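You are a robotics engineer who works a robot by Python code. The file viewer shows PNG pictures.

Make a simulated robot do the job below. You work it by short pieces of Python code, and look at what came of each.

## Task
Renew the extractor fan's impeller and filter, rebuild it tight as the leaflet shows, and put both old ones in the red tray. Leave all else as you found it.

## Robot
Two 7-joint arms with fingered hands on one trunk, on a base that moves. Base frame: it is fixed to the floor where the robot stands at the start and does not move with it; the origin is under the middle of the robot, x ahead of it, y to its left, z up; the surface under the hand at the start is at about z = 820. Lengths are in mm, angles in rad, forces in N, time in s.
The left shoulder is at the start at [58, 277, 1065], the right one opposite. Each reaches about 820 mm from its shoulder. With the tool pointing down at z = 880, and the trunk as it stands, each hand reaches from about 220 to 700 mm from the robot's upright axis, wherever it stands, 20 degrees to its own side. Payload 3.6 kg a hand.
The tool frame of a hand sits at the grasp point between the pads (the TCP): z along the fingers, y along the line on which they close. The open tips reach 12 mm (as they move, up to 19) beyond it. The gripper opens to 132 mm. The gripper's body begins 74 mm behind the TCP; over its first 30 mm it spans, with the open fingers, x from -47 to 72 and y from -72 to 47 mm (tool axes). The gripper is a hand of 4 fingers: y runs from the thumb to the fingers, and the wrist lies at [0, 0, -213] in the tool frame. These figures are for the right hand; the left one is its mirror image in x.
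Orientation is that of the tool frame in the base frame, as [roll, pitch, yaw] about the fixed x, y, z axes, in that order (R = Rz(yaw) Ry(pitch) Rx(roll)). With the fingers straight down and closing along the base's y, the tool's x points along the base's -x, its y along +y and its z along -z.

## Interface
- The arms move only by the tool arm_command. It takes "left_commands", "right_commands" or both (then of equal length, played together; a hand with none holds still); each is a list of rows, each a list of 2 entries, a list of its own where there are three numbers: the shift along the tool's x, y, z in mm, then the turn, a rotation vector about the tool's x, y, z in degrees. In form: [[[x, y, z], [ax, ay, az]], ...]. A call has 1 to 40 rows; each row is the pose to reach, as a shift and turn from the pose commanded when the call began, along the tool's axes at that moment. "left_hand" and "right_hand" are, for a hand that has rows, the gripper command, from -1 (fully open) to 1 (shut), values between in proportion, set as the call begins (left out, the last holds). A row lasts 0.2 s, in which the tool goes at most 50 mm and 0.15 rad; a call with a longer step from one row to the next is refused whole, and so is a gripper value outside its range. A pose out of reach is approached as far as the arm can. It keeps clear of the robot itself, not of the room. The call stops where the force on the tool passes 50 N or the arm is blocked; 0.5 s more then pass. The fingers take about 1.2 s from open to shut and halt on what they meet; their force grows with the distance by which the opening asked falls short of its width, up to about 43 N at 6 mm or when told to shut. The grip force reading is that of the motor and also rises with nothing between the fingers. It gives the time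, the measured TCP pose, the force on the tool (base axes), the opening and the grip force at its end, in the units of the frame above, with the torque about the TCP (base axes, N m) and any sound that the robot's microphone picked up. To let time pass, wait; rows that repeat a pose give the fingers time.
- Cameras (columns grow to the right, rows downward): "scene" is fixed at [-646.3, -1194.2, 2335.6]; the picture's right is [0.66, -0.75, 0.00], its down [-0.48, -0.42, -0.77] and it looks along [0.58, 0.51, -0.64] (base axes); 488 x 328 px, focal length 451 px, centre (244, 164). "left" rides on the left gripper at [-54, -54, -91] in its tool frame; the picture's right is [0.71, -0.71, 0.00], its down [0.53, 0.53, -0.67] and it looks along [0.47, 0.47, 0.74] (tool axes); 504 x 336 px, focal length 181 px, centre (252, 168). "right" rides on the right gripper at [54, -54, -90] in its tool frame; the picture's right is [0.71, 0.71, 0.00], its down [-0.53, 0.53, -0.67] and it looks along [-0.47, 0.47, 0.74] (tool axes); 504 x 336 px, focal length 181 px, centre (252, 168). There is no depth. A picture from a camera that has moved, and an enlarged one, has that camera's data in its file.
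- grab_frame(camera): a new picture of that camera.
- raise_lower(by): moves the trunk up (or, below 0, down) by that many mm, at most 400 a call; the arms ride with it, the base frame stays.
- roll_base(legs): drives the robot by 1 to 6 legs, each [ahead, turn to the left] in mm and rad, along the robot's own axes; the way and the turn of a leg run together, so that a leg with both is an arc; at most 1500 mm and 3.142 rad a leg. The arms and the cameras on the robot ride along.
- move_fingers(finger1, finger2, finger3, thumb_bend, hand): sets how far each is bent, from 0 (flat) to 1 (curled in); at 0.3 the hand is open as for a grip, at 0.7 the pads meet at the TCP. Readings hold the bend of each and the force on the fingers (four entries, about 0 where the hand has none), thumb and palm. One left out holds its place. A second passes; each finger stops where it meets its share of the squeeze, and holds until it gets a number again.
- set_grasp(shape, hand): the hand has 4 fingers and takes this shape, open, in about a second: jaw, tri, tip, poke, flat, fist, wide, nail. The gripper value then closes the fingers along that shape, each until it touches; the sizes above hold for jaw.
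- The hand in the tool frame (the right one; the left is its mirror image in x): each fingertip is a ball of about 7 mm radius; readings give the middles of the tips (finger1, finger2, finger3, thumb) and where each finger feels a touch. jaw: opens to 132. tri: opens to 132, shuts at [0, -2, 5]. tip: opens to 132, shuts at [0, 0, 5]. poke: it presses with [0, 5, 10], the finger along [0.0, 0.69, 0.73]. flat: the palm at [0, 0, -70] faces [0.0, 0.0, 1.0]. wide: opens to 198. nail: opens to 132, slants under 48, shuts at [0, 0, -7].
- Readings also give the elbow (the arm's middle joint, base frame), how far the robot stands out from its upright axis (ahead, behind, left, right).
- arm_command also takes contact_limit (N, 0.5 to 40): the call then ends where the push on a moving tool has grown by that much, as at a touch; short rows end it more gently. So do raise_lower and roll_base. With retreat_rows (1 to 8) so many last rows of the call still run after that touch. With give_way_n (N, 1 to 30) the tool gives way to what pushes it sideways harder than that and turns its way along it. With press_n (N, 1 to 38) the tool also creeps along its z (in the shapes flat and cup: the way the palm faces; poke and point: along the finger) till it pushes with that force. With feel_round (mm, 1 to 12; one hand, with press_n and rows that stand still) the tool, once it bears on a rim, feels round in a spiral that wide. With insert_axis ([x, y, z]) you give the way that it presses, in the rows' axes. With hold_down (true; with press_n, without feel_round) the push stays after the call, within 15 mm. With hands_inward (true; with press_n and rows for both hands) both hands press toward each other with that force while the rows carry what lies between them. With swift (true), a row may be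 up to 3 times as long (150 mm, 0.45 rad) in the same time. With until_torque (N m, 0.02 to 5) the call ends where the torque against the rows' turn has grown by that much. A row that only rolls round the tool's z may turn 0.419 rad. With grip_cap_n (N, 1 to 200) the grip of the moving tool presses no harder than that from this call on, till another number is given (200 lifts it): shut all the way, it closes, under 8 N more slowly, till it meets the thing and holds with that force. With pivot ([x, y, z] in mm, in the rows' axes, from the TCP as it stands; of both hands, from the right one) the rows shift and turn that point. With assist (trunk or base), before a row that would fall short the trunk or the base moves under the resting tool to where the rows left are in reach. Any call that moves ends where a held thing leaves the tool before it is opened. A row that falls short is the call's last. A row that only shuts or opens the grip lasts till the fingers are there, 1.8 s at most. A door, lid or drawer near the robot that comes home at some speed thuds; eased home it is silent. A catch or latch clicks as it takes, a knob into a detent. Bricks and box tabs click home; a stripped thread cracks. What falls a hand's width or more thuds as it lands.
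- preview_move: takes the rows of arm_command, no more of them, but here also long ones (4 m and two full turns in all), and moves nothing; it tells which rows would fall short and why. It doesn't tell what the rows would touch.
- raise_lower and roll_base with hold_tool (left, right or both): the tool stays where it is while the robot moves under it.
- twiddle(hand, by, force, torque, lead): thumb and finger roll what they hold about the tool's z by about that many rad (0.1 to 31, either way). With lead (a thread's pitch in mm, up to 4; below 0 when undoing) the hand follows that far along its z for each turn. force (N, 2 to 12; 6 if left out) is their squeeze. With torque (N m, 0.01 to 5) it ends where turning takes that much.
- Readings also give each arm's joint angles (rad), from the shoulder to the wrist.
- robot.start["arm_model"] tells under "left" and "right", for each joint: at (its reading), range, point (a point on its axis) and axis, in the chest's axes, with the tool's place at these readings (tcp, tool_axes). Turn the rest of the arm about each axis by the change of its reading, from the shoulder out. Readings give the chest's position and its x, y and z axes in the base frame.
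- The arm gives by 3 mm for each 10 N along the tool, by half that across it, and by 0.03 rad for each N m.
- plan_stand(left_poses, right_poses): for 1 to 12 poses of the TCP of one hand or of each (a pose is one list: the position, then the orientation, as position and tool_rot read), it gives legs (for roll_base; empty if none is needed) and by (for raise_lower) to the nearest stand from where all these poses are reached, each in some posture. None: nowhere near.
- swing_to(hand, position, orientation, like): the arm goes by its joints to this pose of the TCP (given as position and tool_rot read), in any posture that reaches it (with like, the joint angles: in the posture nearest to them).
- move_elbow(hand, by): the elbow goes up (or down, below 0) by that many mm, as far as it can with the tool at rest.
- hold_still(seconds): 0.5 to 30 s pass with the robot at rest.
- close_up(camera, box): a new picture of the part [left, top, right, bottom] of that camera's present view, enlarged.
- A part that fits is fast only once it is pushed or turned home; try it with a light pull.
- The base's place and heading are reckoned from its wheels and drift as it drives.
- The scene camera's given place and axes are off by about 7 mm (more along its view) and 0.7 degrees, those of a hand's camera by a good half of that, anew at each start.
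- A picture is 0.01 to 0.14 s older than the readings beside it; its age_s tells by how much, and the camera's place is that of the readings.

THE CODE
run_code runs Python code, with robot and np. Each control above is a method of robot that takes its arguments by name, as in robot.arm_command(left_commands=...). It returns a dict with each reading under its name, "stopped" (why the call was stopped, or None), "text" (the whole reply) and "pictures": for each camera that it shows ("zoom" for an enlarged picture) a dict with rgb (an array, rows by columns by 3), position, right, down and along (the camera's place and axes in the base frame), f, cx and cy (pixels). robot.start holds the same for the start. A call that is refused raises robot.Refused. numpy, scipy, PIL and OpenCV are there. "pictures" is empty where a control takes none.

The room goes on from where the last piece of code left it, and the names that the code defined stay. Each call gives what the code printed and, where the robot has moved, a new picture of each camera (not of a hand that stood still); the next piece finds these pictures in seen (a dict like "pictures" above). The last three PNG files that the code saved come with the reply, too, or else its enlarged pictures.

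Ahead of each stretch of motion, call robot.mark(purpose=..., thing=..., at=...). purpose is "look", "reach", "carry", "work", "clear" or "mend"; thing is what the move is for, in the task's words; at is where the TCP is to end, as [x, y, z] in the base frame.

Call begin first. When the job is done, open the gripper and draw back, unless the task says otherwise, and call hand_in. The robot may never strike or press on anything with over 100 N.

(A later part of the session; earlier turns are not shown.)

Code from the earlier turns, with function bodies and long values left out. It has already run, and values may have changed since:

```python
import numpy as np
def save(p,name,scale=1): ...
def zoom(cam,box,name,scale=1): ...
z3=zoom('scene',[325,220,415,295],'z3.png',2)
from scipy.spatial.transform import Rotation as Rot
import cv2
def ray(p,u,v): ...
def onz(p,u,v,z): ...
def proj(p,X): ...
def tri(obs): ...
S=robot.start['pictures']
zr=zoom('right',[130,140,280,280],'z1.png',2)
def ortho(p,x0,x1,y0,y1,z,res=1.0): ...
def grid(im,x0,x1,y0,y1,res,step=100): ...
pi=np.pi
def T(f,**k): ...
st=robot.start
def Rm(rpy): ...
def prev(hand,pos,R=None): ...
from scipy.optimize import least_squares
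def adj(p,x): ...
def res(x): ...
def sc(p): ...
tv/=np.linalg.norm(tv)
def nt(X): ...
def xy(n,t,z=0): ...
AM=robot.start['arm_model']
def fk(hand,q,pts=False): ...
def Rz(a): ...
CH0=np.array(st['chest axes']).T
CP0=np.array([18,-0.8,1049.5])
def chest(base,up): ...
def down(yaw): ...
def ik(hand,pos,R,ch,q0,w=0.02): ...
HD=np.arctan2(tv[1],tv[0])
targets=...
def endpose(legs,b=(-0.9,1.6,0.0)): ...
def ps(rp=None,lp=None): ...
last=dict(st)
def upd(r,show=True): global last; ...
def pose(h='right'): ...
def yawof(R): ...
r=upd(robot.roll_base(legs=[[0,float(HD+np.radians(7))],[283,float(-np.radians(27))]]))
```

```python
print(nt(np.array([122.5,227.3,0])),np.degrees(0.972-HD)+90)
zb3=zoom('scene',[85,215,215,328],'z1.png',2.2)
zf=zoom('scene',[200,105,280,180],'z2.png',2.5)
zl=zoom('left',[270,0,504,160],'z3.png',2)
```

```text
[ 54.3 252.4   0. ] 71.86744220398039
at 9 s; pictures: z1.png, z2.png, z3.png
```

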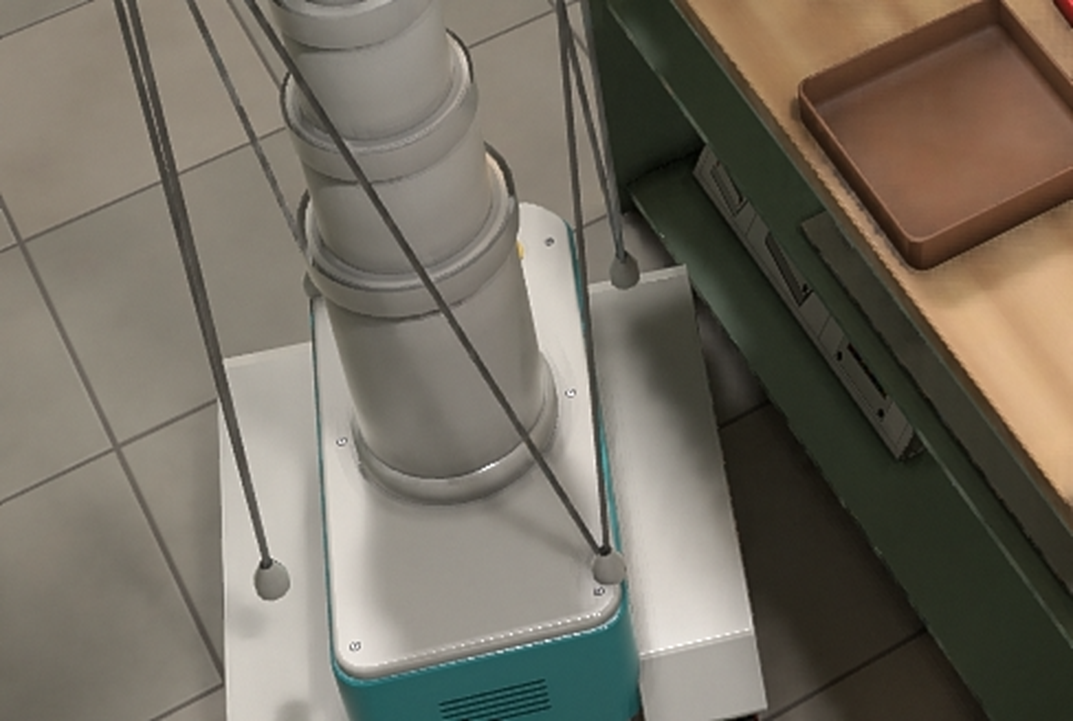

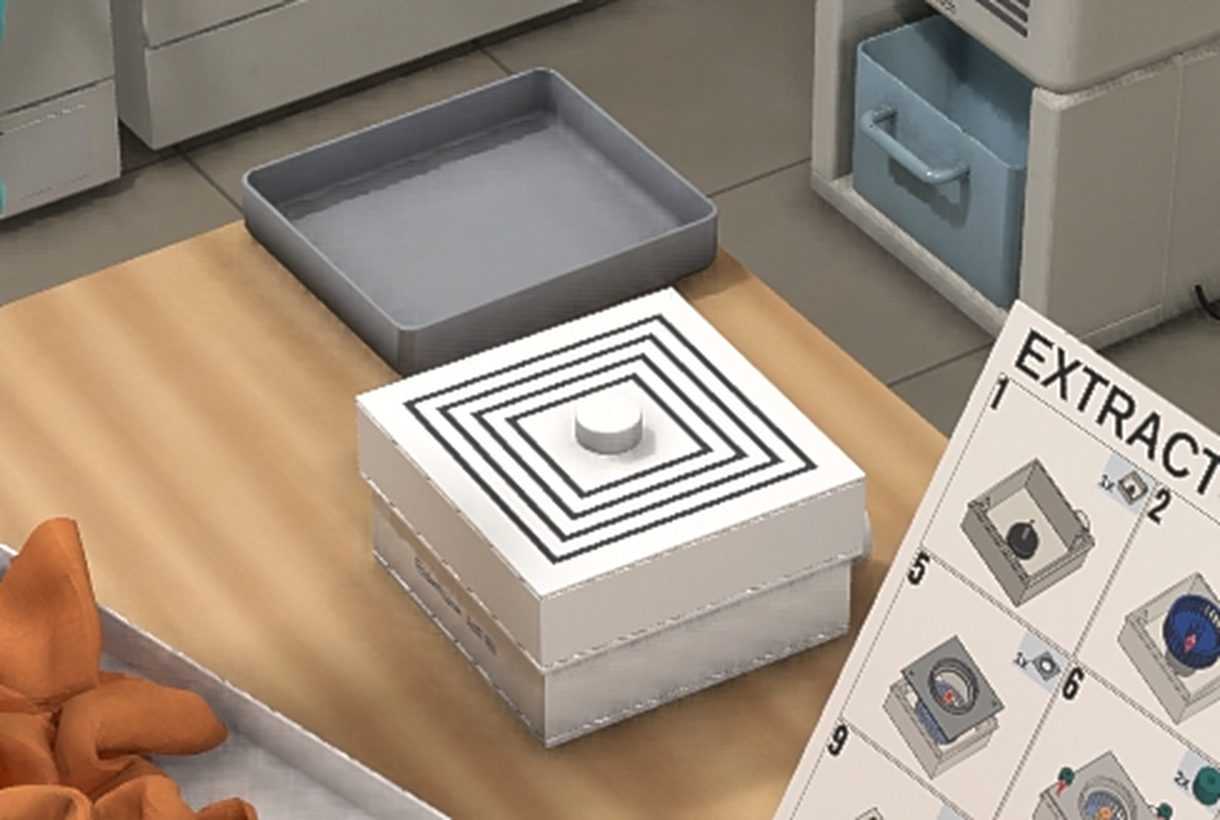

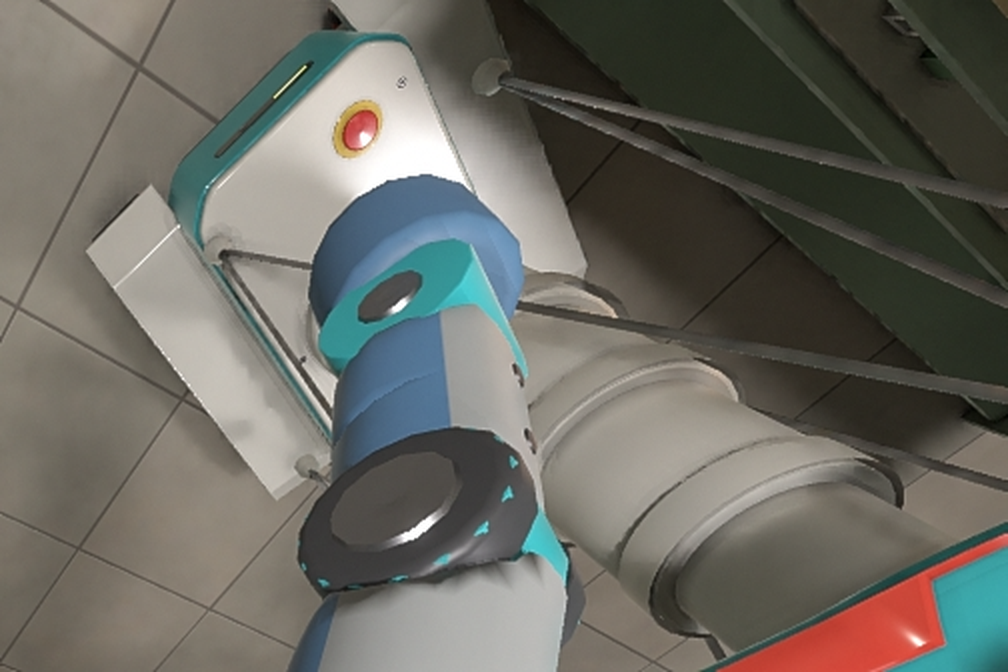

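```python
zfc=sc(zf)
k=2.5
bot=[onz(zfc,u/k,v/k,820) for u,v in [(549,746),(373,550),(848,633)]]
print('bottom',[nt(x) for x in bot],np.linalg.norm(bot[0]-bot[1]),np.linalg.norm(bot[0]-bot[2]))
for z in (900,910,920):
    P=[onz(zfc,u/k,v/k,z) for u,v in [(358,398),(672,288),(865,473),(542,596)]]
    print(z,[nt(x) for x in P],'ctr',nt(np.mean(P,0)),[round(np.linalg.norm(P[i]-P[(i+1)%4]),1) for i in range(4)])
print('base ctr',nt((bot[1]+bot[2])/2))
print('knob',[nt(onz(zfc,608/k,413/k,z)) for z in (920,925,930,935)],np.linalg.norm(onz(zfc,575/k,413/k,925)-onz(zfc,641/k,413/k,925)))
print('skirt',[nt(onz(zfc,542/k,668/k,z)) for z in (860,870,880)])
print('gray',[nt(onz(zfc,u/k,v/k,850)) for u,v in [(243,178),(542,66),(720,205),(402,332)]],[nt(onz(zfc,u/k,v/k,820)) for u,v in [(246,228),(717,262)]])
zb3c=sc(zb3)
print([nt(onz(zb3c,u/2.2,v/2.2,z)) for u,v,z in [(684,266,160),(622,205,0),(622,205,50),(750,632,160),(222,358,160)]])
```

```text
bottom [array([640.3, 164.2, 820. ]), array([647. , 336.4, 820. ]), array([805.8, 155.4, 820. ])] 172.36275860469834 165.76101707204188
900 [array([652.5, 354.4, 900. ]), array([830.6, 347.2, 900. ]), array([823.9, 170.8, 900. ]), array([645.5, 176.7, 900. ])] ctr [738.1 262.2 900. ] [np.float64(178.3), np.float64(176.5), np.float64(178.5), np.float64(177.8)]
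910 [array([646. , 342.7, 910. ]), array([822.8, 335.5, 910. ]), array([816.2, 160.3, 910. ]), array([639. , 166.2, 910. ])] ctr [731.  251.2 910. ] [np.float64(177.0), np.float64(175.3), np.float64(177.2), np.float64(176.6)]
920 [array([639.4, 331. , 920. ]), array([815.1, 323.9, 920. ]), array([808.4, 149.9, 920. ]), array([632.6, 155.8, 920. ])] ctr [723.9 240.1 920. ] [np.float64(175.8), np.float64(174.1), np.float64(176.0), np.float64(175.3)]
base ctr [726.4 245.9 820. ]
knob [array([733. , 255.4, 920. ]), array([729.4, 249.8, 925. ]), array([725.8, 244.2, 930. ]), array([722.2, 238.6, 935. ])] 31.357384512338076
skirt [array([643. , 173.6, 860. ]), array([636.7, 163.4, 870. ]), array([630.4, 153.3, 880. ])]
gray [array([734. , 614.6, 850. ]), array([925.6, 619.2, 850. ]), array([932.4, 454.3, 850. ]), array([732.8, 448.9, 850. ])] [array([732.4, 611.6, 820. ]), array([926., 447., 820.])]
[array([318.6, 364.9, 160. ]), array([344.9, 596.3,   0. ]), array([331.4, 555.1,  50. ]), array([190.8, -15.5, 160. ]), array([-84. , 502.4, 160. ])]
at 9 s; pictures: none, as the robot has not moved
```

```python
from scipy.spatial.transform import Slerp
def smooth_path(P,rad=40):
    P=[np.array(p,float) for p in P];out=[P[0]]
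    for i in range(1,len(P)-1):
        a,b_,c_=P[i-1],P[i],P[i+1]
        la,lc=np.linalg.norm(a-b_),np.linalg.norm(c_-b_)
        if la<1e-6 or lc<1e-6: continue
        rr=rad[i-1] if isinstance(rad,(list,tuple)) else rad
        r1=min(rr,la*(0.5 if i>1 else 0.9));r2=min(rr,lc*(0.5 if i<len(P)-2 else 0.9))
        s0=b_+(a-b_)/la*r1;s1=b_+(c_-b_)/lc*r2
        for u in np.linspace(0,1,12): out.append((1-u)**2*s0+2*u*(1-u)*b_+u*u*s1)
    out.append(P[-1]);out=np.array(out)
    s=np.r_[0,np.cumsum(np.linalg.norm(np.diff(out,axis=0),axis=1))]
    return out,s
def plan(way,yaw=None,R=None,v=40,w=0.13,rad=40,rot=(0,1),nmin=1):
    p0,R0=pose()
    if R is None: R=down(np.radians(yaw)) if yaw is not None else R0
    pts,s=smooth_path([p0]+list(way),rad);L=s[-1]
    rv=Rot.from_matrix(R0.T@R).as_rotvec();ang=np.linalg.norm(rv)
    n=max(nmin,1)
    while True:
        k=np.arange(1,n+1);sp=np.minimum(np.minimum(k,n+1-k)/3.0,1);u=np.cumsum(sp)/sp.sum()
        ur=np.clip((u-rot[0])/(rot[1]-rot[0]),0,1)
        if (np.diff(np.r_[0,u]).max()*L<=v and np.diff(np.r_[0,ur]).max()*ang<=w) or n>=80:break
        n+=1
    rows=[]
    for a,b_ in zip(u,ur):
        p=np.array([np.interp(a*L,s,pts[:,j]) for j in range(3)])
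        rows.append([(R0.T@(p-p0)).round(3).tolist(),np.degrees(rv*b_).round(3).tolist()])
    return rows
def gval(op): return float(np.clip(1-2*op/132,-1,1))
def go(way,op=None,check=True,show=True,extra=None,**kw):
    pk={k:kw.pop(k) for k in ('yaw','R','v','w','rad','rot','nmin') if k in kw}
    rows=plan(way,**pk)
    if check:
        t=robot.preview_move(right_commands=rows)['text']
        if 'fall short' in t and 'would fall short' in t: print('PREVIEW',t);return None
    if op is not None: kw['right_hand']=gval(op)
    r=robot.arm_command(right_commands=rows,**kw)
    return upd(r,show)
FAN=xy(727,246)
def at(P,z): return np.array([P[0],P[1],z],float)
robot.mark(purpose='reach',thing='fan cover',at=at(FAN,934).round().tolist())
rows=plan([at(xy(640,300),1090),at(FAN,1000)],yaw=150,rad=90);print(len(rows))
print(robot.preview_move(right_commands=rows)['text'])
r=go([at(xy(640,300),1090),at(FAN,1000)],yaw=150,rad=90,op=70)
if r: v1=zoom('right',[130,20,374,200],'z1.png',2.2)
```

```text
17
every row is in reach
right fingertips at the last pose, as now bent (base frame): [[704.0, 67.0, 996.0], [802.0, 93.0, 996.0], [828.0, -5.0, 996.0], [730.0, -32.0, 996.0]]
t 13.4 stopped None
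   right_contact_force: [-0.7, -0.3, -0.6]
   right_torque: [0.02, -0.02, -0.01]
   right_grip_width: 70.1
   right_grip_force: 0.1
   right_shape: jaw
   right_bend: [0.49, 0.49, 0.49, 0.49]
   right_finger forces: [0.1, 0.0, 0.1, 0.0, 0.0, 0.1]
   right_fingertips: [[41.9, 0.4, 4.5], [-0.1, 41.8, 4.9], [-41.5, -0.2, 4.8], [0.2, -42.2, 5.7]]
   right_joint angles: [1.325, 2.358, -1.634, 1.902, 1.902, -1.299, -0.323]
   right_elbow: [538.0, -137.6, 1280.4]
   right joints allow a turn about the tool's z of: [3.316, -2.618]
   robot x, y, heading: [122.3, 226.9, 0.973]
   stops so far: 1
   pos [764.6  30.6 999.5] nt [725.8 242.4 999.5] tilt [0.4 2.7] yaw 150.0 elbow nt [ 555.    17.7 1280.4]
at 13 s; pictures: scene, right, z1.png
```

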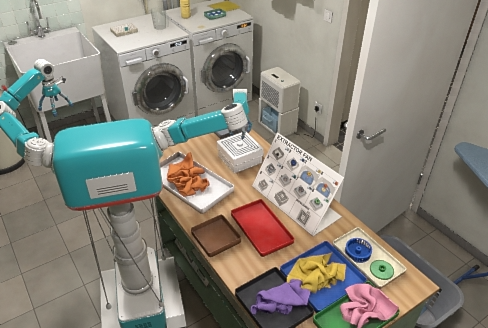

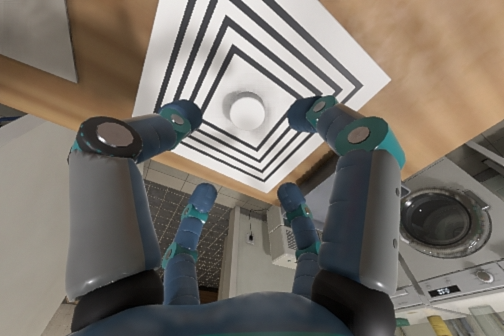

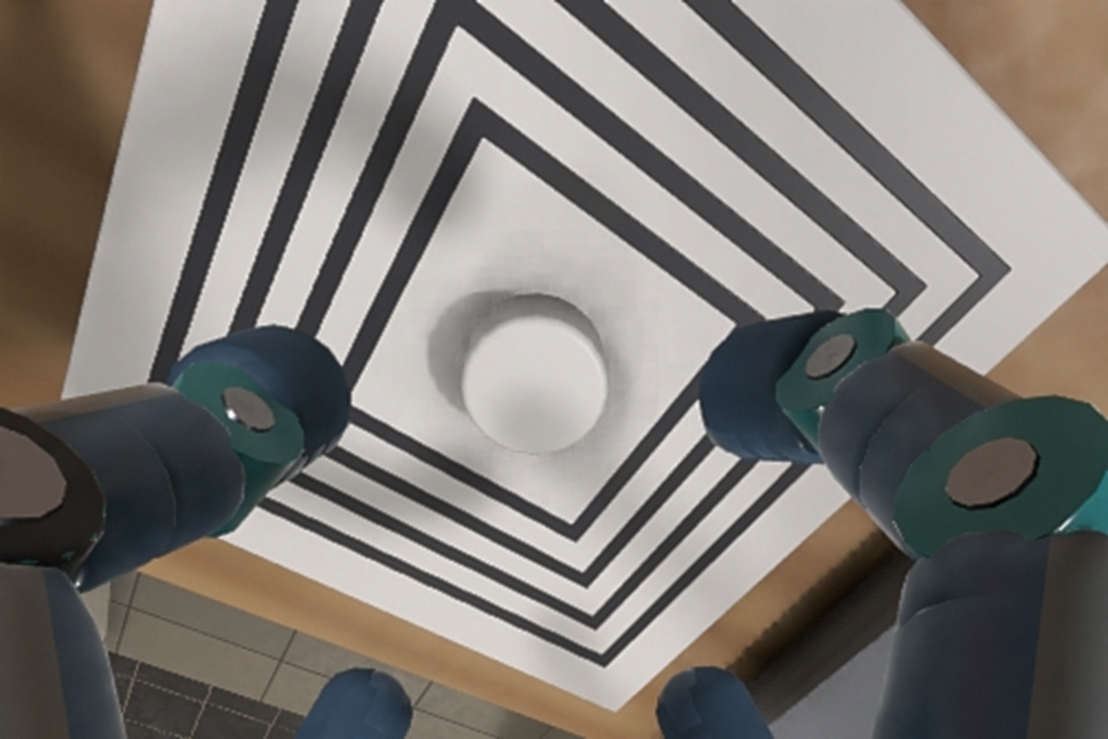

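```python
V1=seen['right']
print({k:np.round(v,4).tolist() if hasattr(v,'shape') else v for k,v in V1.items() if k!='rgb'})
p,R=pose()
print('cam in tool',R.T@(V1['position']-p),(R.T@V1['right']*1000),(R.T@V1['down']*1000),(R.T@V1['along']*1000))
print(last['right_position'],last['right_tool_rot'])
f1=zoom('right',[160,170,340,290],'z1.png',2.4)
f2=zoom('right',[60,80,220,187],'z2.png',2.4)
f3=zoom('right',[270,80,430,187],'z3.png',2.4)
```

```text
{'position': [691.8, 9.7, 1091.3], 'right': [-0.2605, 0.9654, 0.003], 'down': [0.7166, 0.1912, 0.6707], 'along': [0.647, 0.1769, -0.7417], 'f': 180.7, 'cx': 252.0, 'cy': 168.0, 'age_s': 0.035}
cam in tool [ 52.7 -54.3 -91.9] [708.3 705.8  -0.5] [-524.3  525.6 -669.9] [-472.6  474.8  742.5]
[764.6, 30.6, 999.5] [3.139, -0.001, 2.618]
at 13 s; pictures: z1.png, z2.png, z3.png
```

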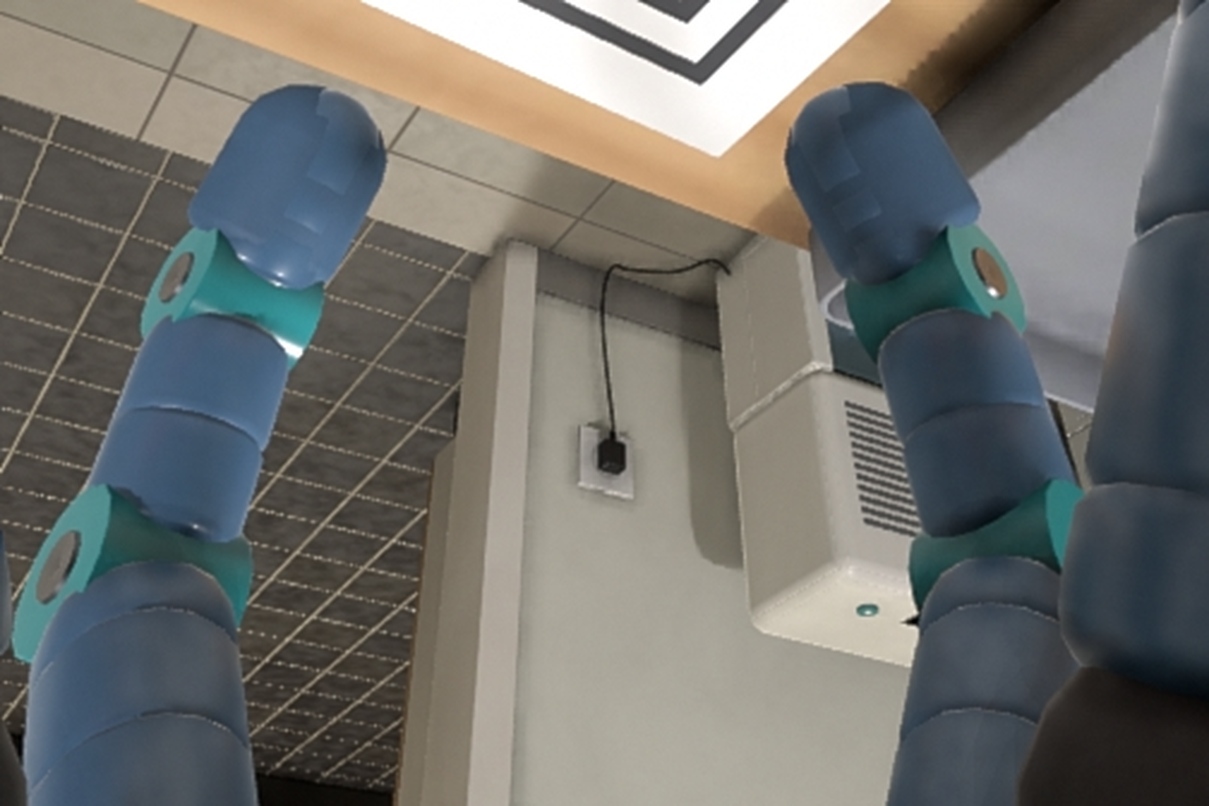

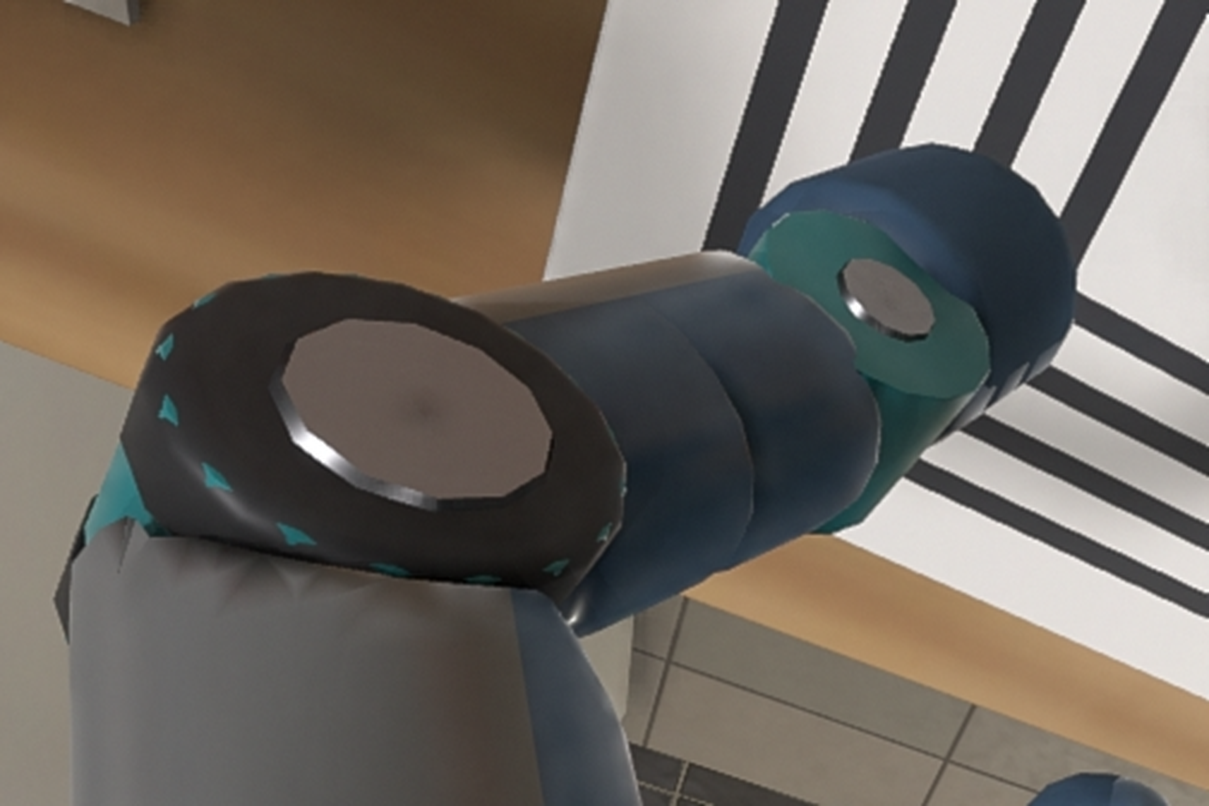

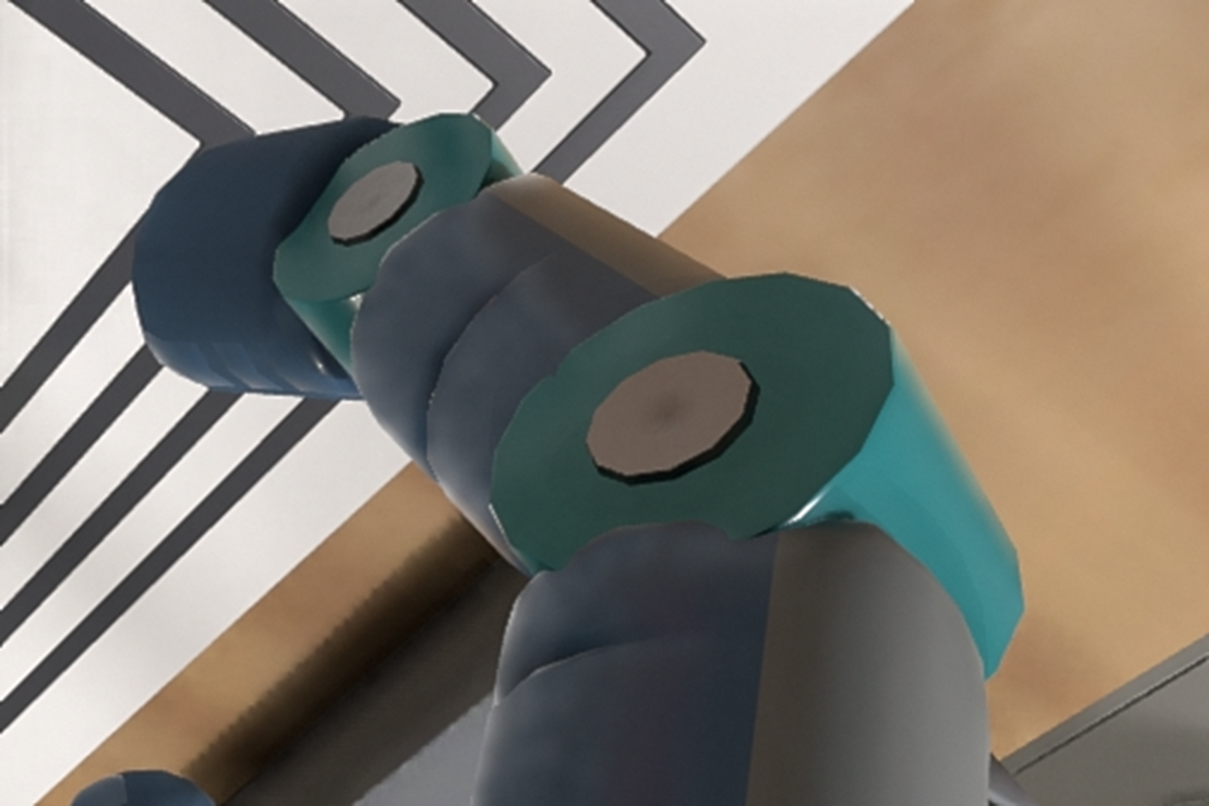

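```python
g=robot.grab_frame(camera='right');print(g.keys());print(g['text']);print(g['pictures']['right']['position'],f1['position'],v1['position'])
CN_p=np.array([54,-54,-90.3]);
_a=np.array([-0.4735,0.4735,0.7427]);_a/=np.linalg.norm(_a);_r=np.array([1,1,0])/np.sqrt(2);_d=np.cross(_a,_r)
CN_R=np.stack([_r,_d,_a],1)
def camR(p): 
    M=np.stack([p['right'],p['down'],p['along']],1);U,_,Vt=np.linalg.svd(M);return U@Vt
def toolof(p):
    Rt=camR(p)@CN_R.T;return np.array(p['position'])-Rt@CN_p,Rt
for p_,ref in ((S['right'],st),(V1,last)):
    a_,b_=toolof(p_);print(a_,ref['right_position'],Rot.from_matrix(b_).as_euler('xyz').round(4).tolist(),ref['right_tool_rot'])
def hcx(p,x):
    q=dict(p);M=camR(p);M2=M@Rot.from_rotvec(x[:3]).as_matrix()
    q['right'],q['down'],q['along']=M2.T;q['position']=np.array(p['position'])+M@x[3:6];return q
def intool(p):
    q=dict(p);q['position']=CN_p;q['right'],q['down'],q['along']=CN_R.T;return q
def disc(f,w,r,z): return {'t':(w,-r,z),'1':(r,-w,z),'2':(w,r,z),'3':(-r,-w,z)}[f]
DO=[(f1,2.4,'3',0,175,277),(f1,2.4,'2',0,990,273),(f2,2.4,'t',0,890,297),(f3,2.4,'1',0,373,200),(f1,2.4,'3',1,55,567),(f3,2.4,'1',1,665,413),
    (S['right'],2,'t',2,241,157),(S['right'],2,'1',2,722,158),(zr,2,'3',2,350,403),(S['right'],2,'1',3,735,265),(zr,2,'3',3,320,567)]
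# pattern corners: (ring index, corner sign a,b,u,v)
PO=[(0,-1,-1,483,138),(0,1,1,573,523),(1,-1,-1,475,97),(1,1,1,577,541),(2,-1,-1,458,27),(2,1,1,583,572),(3,1,1,586,587),(4,1,1,593,616),(5,1,1,595,630),(6,1,1,603,655),(7,1,1,605,667),(8,1,1,615,711),(7,-1,1,1011,268),(6,-1,1,979,275),(5,-1,1,927,286),(4,-1,1,893,293)]
PO=[(v1,2.2)+o for o in PO]+[(V1,1,8,-1,1,390.5,79.5),(f3,2.4,7,-1,1,707,41),(f3,2.4,6,-1,1,646,54),(f3,2.4,5,-1,1,551,73),(f3,2.4,3,-1,1,401,103),(f1,2.4,8,1,1,718,157),(f1,2.4,7,1,1,704,84)]
def hs(i,x): return 88 if i==8 else x[0]+(i//2)*x[1]+(i%2)*x[2]
def resid(x):
    r=[]
    for p,k,f,j,u,v in DO:
        X=disc(f,x[6+(j%2)],x[8+2*j],x[9+2*j]);q=hcx(intool(p),x[:6])
        o,d=ray(q,u/k,v/k);r.append(np.cross(np.array(X)-o,d)/0.5)
    for p,k,i,a_,b_,u,v in PO:
        X=np.array([x[16],x[17],x[18]])+Rz(x[19])@np.array([a_,b_,0])*hs(i,x[20:23])
        o,d=ray(hcx(p,x[:6]),u/k,v/k);r.append(np.cross(X-o,d)/0.3)
    return np.concatenate(r+[x[:3]/0.005,x[3:6]/2.5])
x0=np.r_[np.zeros(6),9,10,50,-15,65,-45,70,-15,60,-45,FAN[0],FAN[1],915,-0.32,33,11,4]
s=least_squares(resid,x0,x_scale=np.r_[[.005]*3,[1]*16,.01,1,1,1]);x=s.x
cov=np.linalg.inv(s.jac.T@s.jac)
print('rot mrad',x[:3]*1000,'pos',x[3:6],'sd',np.sqrt(np.diag(cov))[:3]*1000,np.sqrt(np.diag(cov))[3:6]);print(x[6:16],x[16:19],nt(x[16:19]),np.degrees(x[19]),x[20:]);print(np.linalg.norm(s.fun[:-6].reshape(-1,3),axis=1))
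HC=x[:6].copy()
def hc(p): return hcx(p,HC)
print([onz(hc(v1),535/2.2,384/2.2,z) for z in (925,930,935)])
```

```text
dict_keys(['stopped', 'text', 'taken', 'pictures'])
taken
[ 691.8    9.7 1091.3] [ 691.8    9.7 1091.3] [ 691.8    9.7 1091.3]
[ 400.1 -122.3 1078. ] [400.3, -122.9, 1077.7] [-3.1406, -0.0014, -3.1415] [-3.142, -0.003, 3.14]
[ 765.6   29.9 1001.1] [764.6, 30.6, 999.5] [3.1384, -0.0011, 2.6197] [3.139, -0.001, 2.618]
rot mrad [1.6 3.9 7.4] pos [2.4 4.3 3.8] sd [2.5 3.8 2.8] [0.5 2.4 2.5]
[  7.7   8.4  47.4 -22.2  53.8 -47.3  65.9 -23.4  55.7 -48.6] [766.9  29.7 928.6] [728.3 242.1 928.6] -18.527336305074414 [31.9 12.   4.5]
[1.9 1.  5.3 5.  0.4 0.2 1.9 1.2 0.7 0.4 0.7 0.5 0.9 1.  1.  0.4 0.5 1.5 1.2 1.6 1.5 0.7 0.5 0.5 0.3 0.2 1.9 1.1 0.8 0.5 0.6 0.7 0.8 1.7]
[array([773.2,  31. , 925. ]), array([770.9,  30.5, 930. ]), array([768.6,  30. , 935. ])]
at 13 s; pictures: none, as the robot has not moved
```

```python
def campose():
    p=robot.grab_frame(camera='right')['pictures']['right'];return toolof(p)
r=go([[767,31,966]],op=62)
V2=r['pictures']['right'] if 'right' in r['pictures'] else None
print(toolof(V2)[0] if V2 else None, campose()[0], Rot.from_matrix(campose()[1]).as_euler('xyz').round(4).tolist(),last['right_tool_rot'])
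v2=zoom('right',[100,0,404,203],'z1.png',2.4)
```

```text
t 14.7 stopped None
   right_contact_force: [0.1, 0.0, 0.7]
   right_torque: [0.03, 0.0, -0.04]
   right_grip_width: 61.1
   right_grip_force: 0.0
   right_shape: jaw
   right_bend: [0.51, 0.51, 0.51, 0.52]
   right_finger forces: [0.0, 0.0, 0.1, 0.1, 0.1, 0.0]
   right_fingertips: [[36.5, -0.3, 4.3], [-0.1, 36.6, 5.0], [-37.1, -0.2, 4.5], [0.2, -36.6, 4.8]]
   right_joint angles: [1.299, 2.32, -1.712, 1.904, 1.881, -1.19, -0.318]
   right_elbow: [547.1, -128.0, 1280.4]
   right joints allow a turn about the tool's z of: [3.316, -2.618]
   robot x, y, heading: [122.3, 226.9, 0.972]
   stops so far: 1
   pos [767.6  31.7 966.7] nt [728.4 244.3 966.7] tilt [2.2 1.7] yaw 150.0 elbow nt [ 561.1   29.5 1280.4]
None [768.2  33.4 968.5] [3.1386, -0.0004, 2.6221] [3.139, 0.001, 2.618]
at 15 s; pictures: scene, right, z1.png
```

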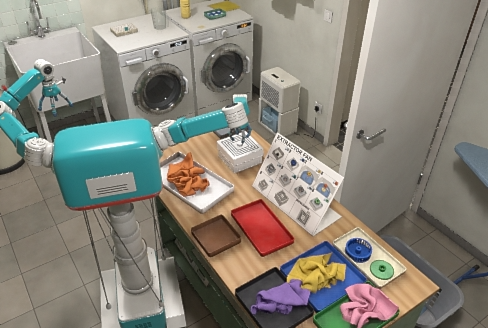

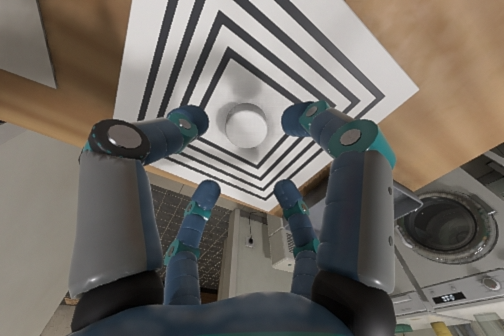

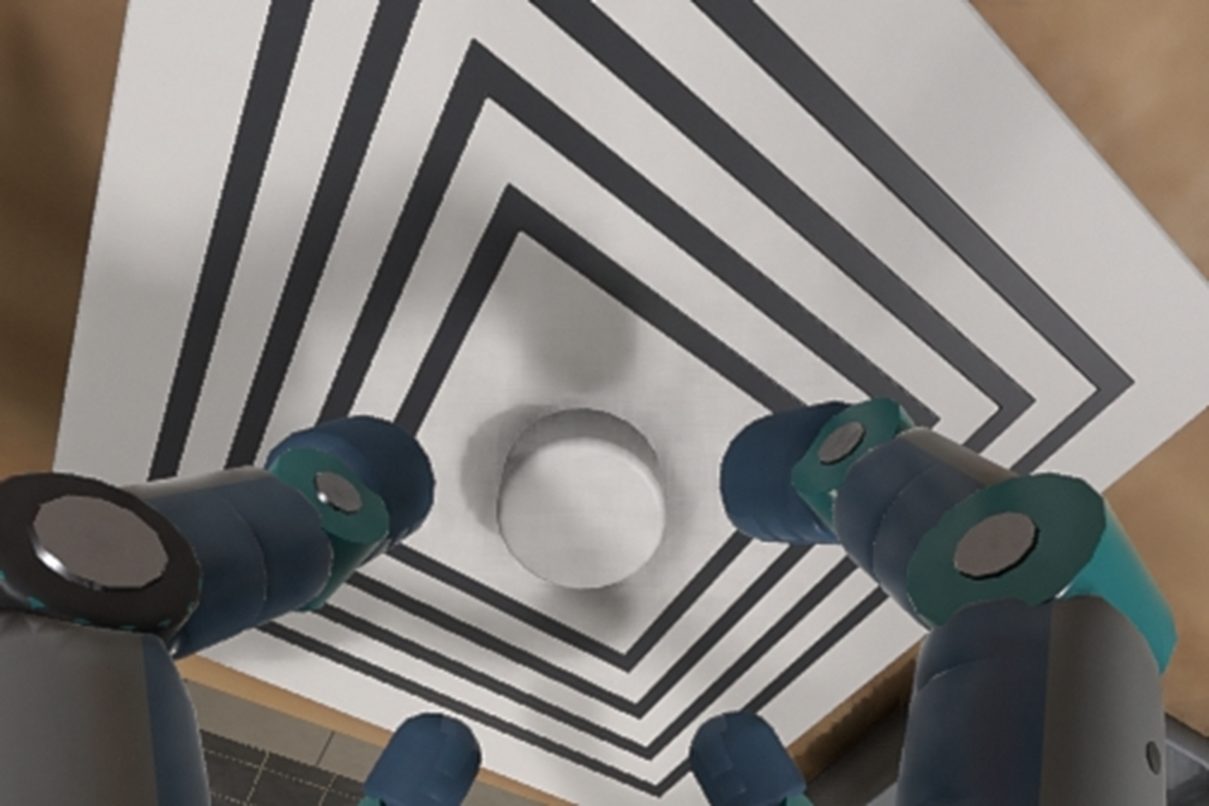

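```python
V2=seen['right']
PO2=[(0,-1,-1,521,231),(0,1,1,626,653),(1,-1,-1,510,183),(1,1,1,628,672),(2,-1,-1,487,98),(3,-1,-1,474,38),(2,1,1,636,703),(3,1,1,640,719),(4,1,1,648,746),(5,1,1,650,760),(6,1,1,658,785),(7,1,1,660,797),(7,-1,1,1135,381),(6,-1,1,1097,390),(5,-1,1,1036,400),(4,-1,1,999,408),(3,-1,1,941,418)]
PO2=[(v2,2.4)+o for o in PO2]+[(V2,1,8,-1,1,419.5,89.5)]
def pnp(PO,shape,x0=None):
    # camera pose in pattern frame
    obj=np.array([[a_*hs(i,shape),b_*hs(i,shape),0] for p,k,i,a_,b_,u,v in PO],float)
    im=np.array([[(u/k-p['cx'])/p['f'],(v/k-p['cy'])/p['f']] for p,k,i,a_,b_,u,v in PO])
    ok,rv,tt=cv2.solvePnP(obj,im,np.eye(3),None)
    Rr=cv2.Rodrigues(rv)[0];pr=(obj@Rr.T+tt.ravel());e=(pr[:,:2]/pr[:,2:]-im)*180
    return Rr.T,-Rr.T@tt.ravel(),e
def rr(sh): return np.concatenate([pnp(PO,sh)[2].ravel(),pnp(PO2,sh)[2].ravel()])
sh=least_squares(rr,x[20:23],diff_step=1e-3).x;print(sh,np.abs(rr(sh)).max())
Ra,ta,_=pnp(PO,sh);Rb,tb,_=pnp(PO2,sh)
print(ta,tb,Rz(x[19])@(tb-ta))
for Rr,p_ in ((Ra,V1),(Rb,V2)):
    print('up in cam',Rr[2]*1000,camR(p_)[2]*1000,camR(hc(p_))[2]*1000)
for z in (925,930,935,940): print(z,onz(hc(v1),535/2.2,384/2.2,z),onz(hc(v2),581/2.4,513/2.4,z))
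```

```text
[31.9 12.   4.6] 0.59461847572296
[-61.4 -37.2 162.9] [-59.5 -34.8 130.8] [  2.5   1.7 -32.1]
up in cam [   8.8  668.2 -744. ] [   3.   670.7 -741.7] [  10.9  669.5 -742.7]
up in cam [   3.6  668.7 -743.5] [   2.4  671.  -741.5] [  10.2  669.8 -742.5]
925 [773.2  31.  925. ] [774.5  33.4 925. ]
930 [770.9  30.5 930. ] [771.7  32.8 930. ]
935 [768.6  30.  935. ] [768.9  32.2 935. ]
940 [766.3  29.5 940. ] [766.   31.6 940. ]
at 15 s; pictures: none, as the robot has not moved
```

```python
EST={'p':np.array([767.4,31.5,966.8]),'R':Rm([3.139,0.0,2.619]),'n':2}
def meas(): return np.array(last['right_position'],float),Rm(last['right_tool_rot'])
def pose(h='right'): return EST['p'].copy(),EST['R'].copy()
def reset_est():
    EST['p'],EST['R']=meas();EST['n']=1
def upd(r,show=True,pred=None):
    for k,v in r.items():
        if k!='pictures': last[k]=v
    pm,Rm_=meas()
    if pred is not None and not r.get('stopped') and np.linalg.norm(pm-pred[0])<4 and np.linalg.norm(Rot.from_matrix(pred[1].T@Rm_).as_rotvec())<0.03:
        EST['n']=min(EST['n']+1,4);K=1/EST['n']
        EST['p']=pred[0]+K*(pm-pred[0]);EST['R']=pred[1]@Rot.from_rotvec(K*Rot.from_matrix(pred[1].T@Rm_).as_rotvec()).as_matrix()
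    else: reset_est()
    if show:
        skip=('left_','t:','chest','trunk','stands','right_position','right_tool_rot','right_elbow','right_shape','right_bend','stops so')
        print('t',r.get('t'),' | '.join(l.replace('right_','') for l in r['text'].split('\n') if not l.startswith(skip)))
        print('   meas',pm,'est',EST['p'],'nt',nt(pm),'tilt',(Rm_[:2,2]*1000).round(1),'yaw',round(np.degrees(yawof(Rm_)),1),'elbow nt',nt(np.array(last['right_elbow'])).round())
    return r
def run(rows,show=True,**kw):
    p0,R0=pose()
    r=robot.arm_command(right_commands=rows,**kw)
    pred=None
    if not any(k in kw for k in ('press_n','give_way_n','pivot')):
        pred=(p0+R0@np.array(rows[-1][0]),R0@Rot.from_rotvec(np.radians(rows[-1][1])).as_matrix())
    return upd(r,show,pred)
def go(way,op=None,check=True,show=True,**kw):
    pk={k:kw.pop(k) for k in ('yaw','R','v','w','rad','rot','nmin') if k in kw}
    rows=plan(way,**pk)
    if check:
        t=robot.preview_move(right_commands=rows)['text']
        if 'every row is in reach' not in t: raise RuntimeError('PREVIEW '+t)
    if op is not None: kw['right_hand']=gval(op)
    return run(rows,show,**kw)
Z=[[0,0,0],[0,0,0]]
def grip(op=0,cap=None,n=1,show=True,**kw):
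    if cap: kw['grip_cap_n']=cap
    return run([Z]*n,show,right_hand=gval(op),**kw)
r=go([[767.5,31.5,941]],yaw=150,contact_limit=5,v=10)
v3=zoom('right',[150,60,354,196],'z1.png',2)
```

```text
t 16.3 contact_force: [-0.1, 1.2, -0.2] | torque: [-0.02, 0.02, 0.02] | grip_width: 61.1 | grip_force: 0.0 | finger forces: [0.0, 0.1, 0.0, 0.0, 0.1, 0.0] | fingertips: [[36.5, -0.3, 4.3], [-0.1, 36.6, 5.0], [-37.1, -0.2, 4.5], [0.2, -36.6, 4.8]] | joint angles: [1.304, 2.285, -1.785, 1.901, 1.859, -1.126, -0.307] | right joints allow a turn about the tool's z of: [3.316, -2.618] | robot x, y, heading: [122.3, 226.9, 0.972]
   meas [768.9  31.7 941.3] est [768.   31.6 941.1] nt [729.6 244.7 941.3] tilt [-3.  -1.3] yaw 150.1 elbow nt [ 572.   34. 1272.]
at 16 s; pictures: scene, right, z1.png
```

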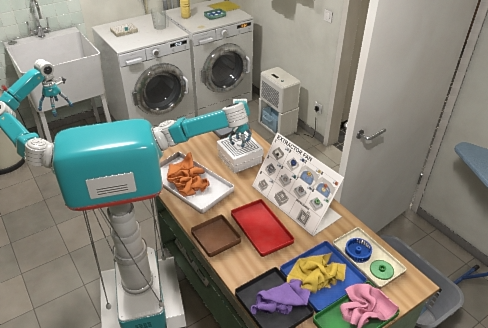

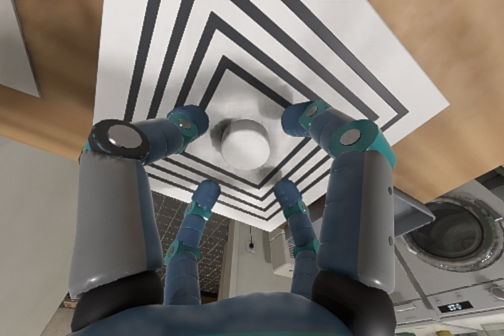

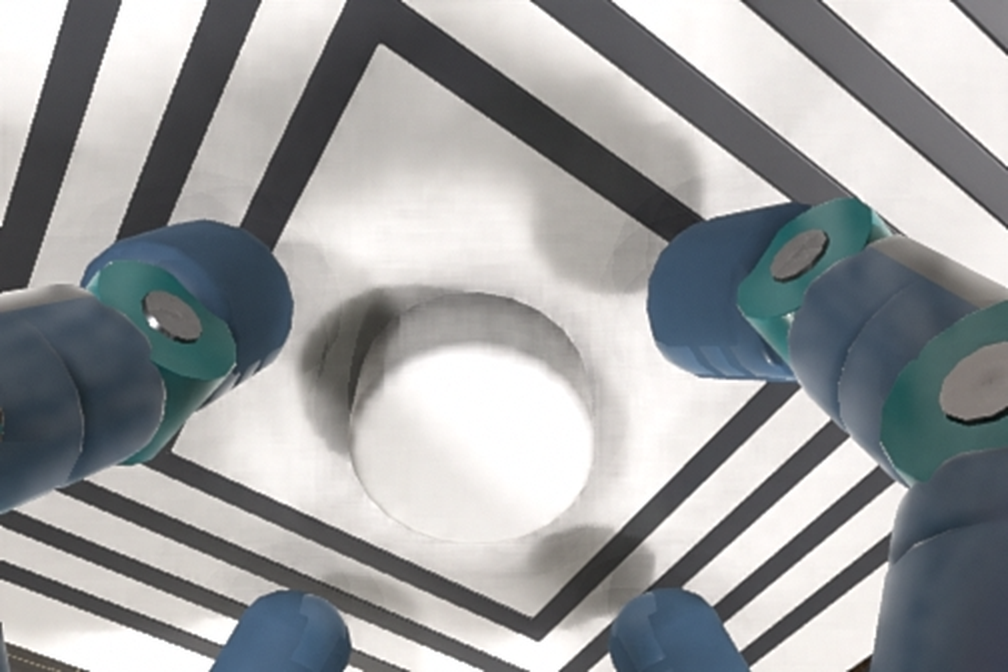

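```python
V3=seen['right']
v3b=zoom('right',[90,0,460,247],'z1.png',2.4)
print(toolof(V3)[0])
for z in (915,920,925,930,935,940): print(z,onz(hc(v1),535/2.2,384/2.2,z),onz(hc(v2),581/2.4,513/2.4,z),onz(hc(v3),473/2,446/2,z), np.linalg.norm(onz(hc(v3),353/2,440/2,z)-onz(hc(v3),593/2,440/2,z)))
print(tri([(hc(v1),483/2.2,138/2.2),(hc(v2),521/2.4,231/2.4),(hc(v3),381/2,44/2)]))
print(tri([(hc(v1),577/2.2,541/2.2),(hc(v2),628/2.4,672/2.4),(hc(v3),540/2,641/2)]))
print(tri([(hc(V1),390.5,79.5),(hc(V2),419.5,89.5),(hc(V3),450,105)]))
```

```text
[767.5  31.6 941.6]
915 [777.8  32.1 915. ] [780.1  34.7 915. ] [782.6  33.7 915. ] 38.559620407036704
920 [775.5  31.6 920. ] [777.3  34.  920. ] [779.   32.9 920. ] 36.91813781270239
925 [773.2  31.  925. ] [774.5  33.4 925. ] [775.5  32.2 925. ] 35.27665521836804
930 [770.9  30.5 930. ] [771.7  32.8 930. ] [771.9  31.4 930. ] 33.635172624033736
935 [768.6  30.  935. ] [768.9  32.2 935. ] [768.4  30.6 935. ] 31.99369002969942
940 [766.3  29.5 940. ] [766.   31.6 940. ] [764.9  29.9 940. ] 30.352207435365074
(array([730.3,   9.7, 908.6]), [0.759956968924367, 1.4317708372883966, 0.6721468508935939])
(array([816.7,  55. , 923.1]), [0.9537197140406843, 1.2063636271689153, 0.3123915822472938])
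(array([710.8, 141.5, 928.8]), [0.7862658963348608, 1.3124894180223354, 0.8166735454255849])
at 16 s; pictures: z1.png
```

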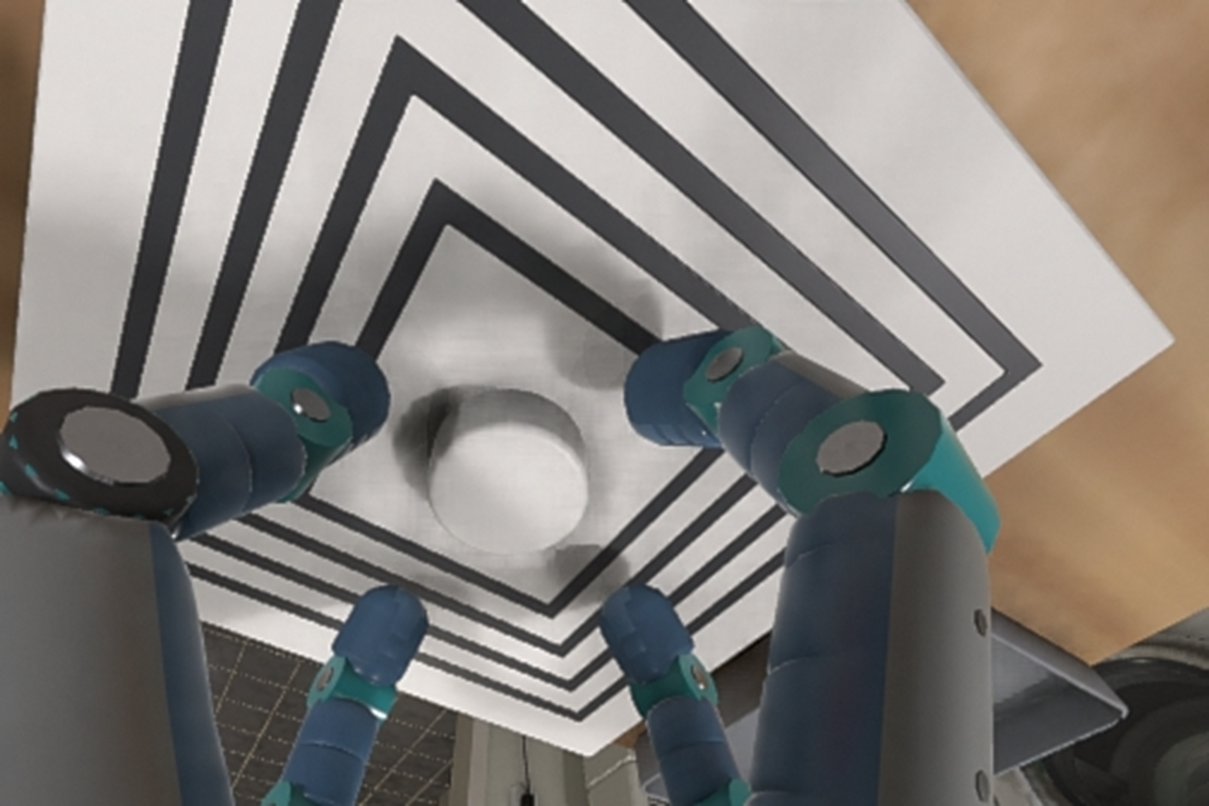

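```python
r=go([[767,31,922]],contact_limit=3,v=2.5)
v4=zoom('right',[150,60,354,230],'z1.png',2)
```

```text
t 18.2 contact_force: [0.1, 0.1, 2.4] | torque: [0.05, -0.05, -0.02] | grip_width: 61.1 | grip_force: 0.1 | finger forces: [0.1, 1.8, 0.4, 0.1, 0.0, 0.0] | fingertips: [[36.5, -0.3, 4.3], [-0.1, 36.6, 5.0], [-37.1, -0.2, 4.5], [0.2, -36.6, 4.8]] | touch: [-, [0.0, 37.3, 13.6], [-37.8, 1.9, 13.1], -] | joint angles: [1.293, 2.271, -1.805, 1.902, 1.854, -1.093, -0.302] | right joints allow a turn about the tool's z of: [3.316, -2.618] | robot x, y, heading: [122.3, 226.9, 0.972] | stopped in row 7 (right hand): the force on the tool changed by as much as was asked; the commanded pose now lies on the row's line, as far along as the tool got
   meas [768.1  31.7 933.7] est [768.1  31.7 933.7] nt [728.9 244.4 933.7] tilt [-0.3 -0.5] yaw 150.0 elbow nt [ 571.   36. 1271.]
at 18 s; pictures: scene, right, z1.png
```

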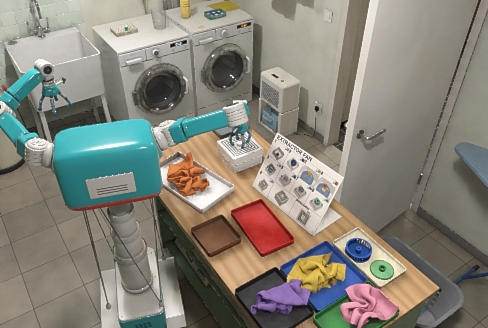

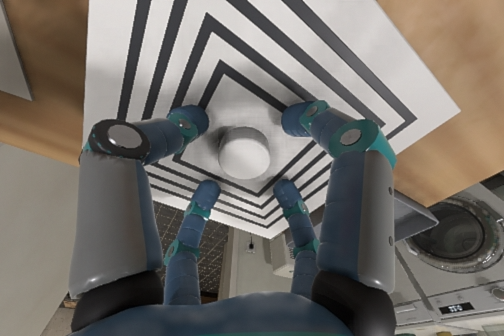

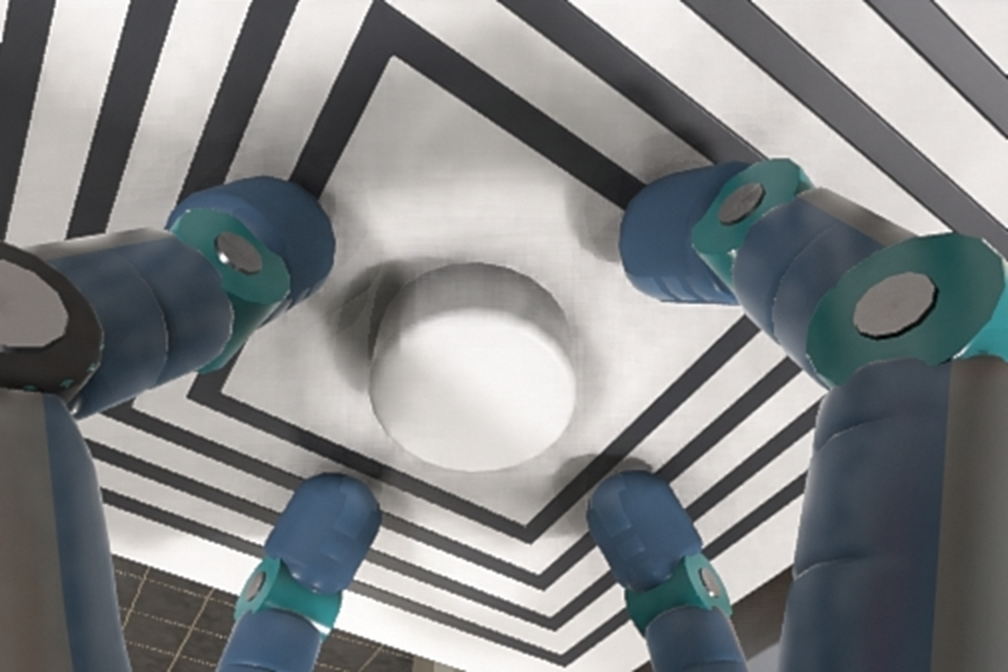

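```python
V4=seen['right'];v4b=zoom('right',[60,0,470,273],'tmp.png',2.4)
p,R=pose()
r=go([p+[0,0,0.8]],op=0,grip_cap_n=25)
def tipctr():
    t=np.array(last['right_fingertips']);return np.array([(t[0,0]+t[2,0])/2,(t[1,1]+t[3,1])/2,t[:,2].mean()]),np.array([t[0,0]-t[2,0],t[1,1]-t[3,1]])-14
print(tipctr())
v5=zoom('right',[150,60,354,230],'z1.png',2)
```

```text
t 19.7 contact_force: [-0.8, 0.8, 2.2] | torque: [0.05, 0.02, 0.01] | grip_width: 30.9 | grip_force: 0.1 | finger forces: [0.8, 0.7, 0.0, 0.1, 1.1, 0.0] | fingertips: [[24.3, 0.4, 5.4], [0.2, 21.0, 5.1], [-19.7, -0.5, 5.4], [0.2, -24.1, 6.3]] | touch: [[21.6, 1.3, 8.7], [-1.8, 19.8, 13.3], -, [0.4, -21.7, 10.2]] | joint angles: [1.293, 2.272, -1.805, 1.899, 1.857, -1.094, -0.307] | right joints allow a turn about the tool's z of: [3.316, -2.618] | robot x, y, heading: [122.3, 226.9, 0.972]
   meas [766.6  30.6 933.1] est [767.4  31.2 933.8] nt [727.7 243.  933.1] tilt [-3.  -1.2] yaw 150.0 elbow nt [ 571.   36. 1272.]
(array([ 2.3, -1.6,  5.5]), array([30. , 31.1]))
at 20 s; pictures: scene, right, tmp.png, z1.png
```

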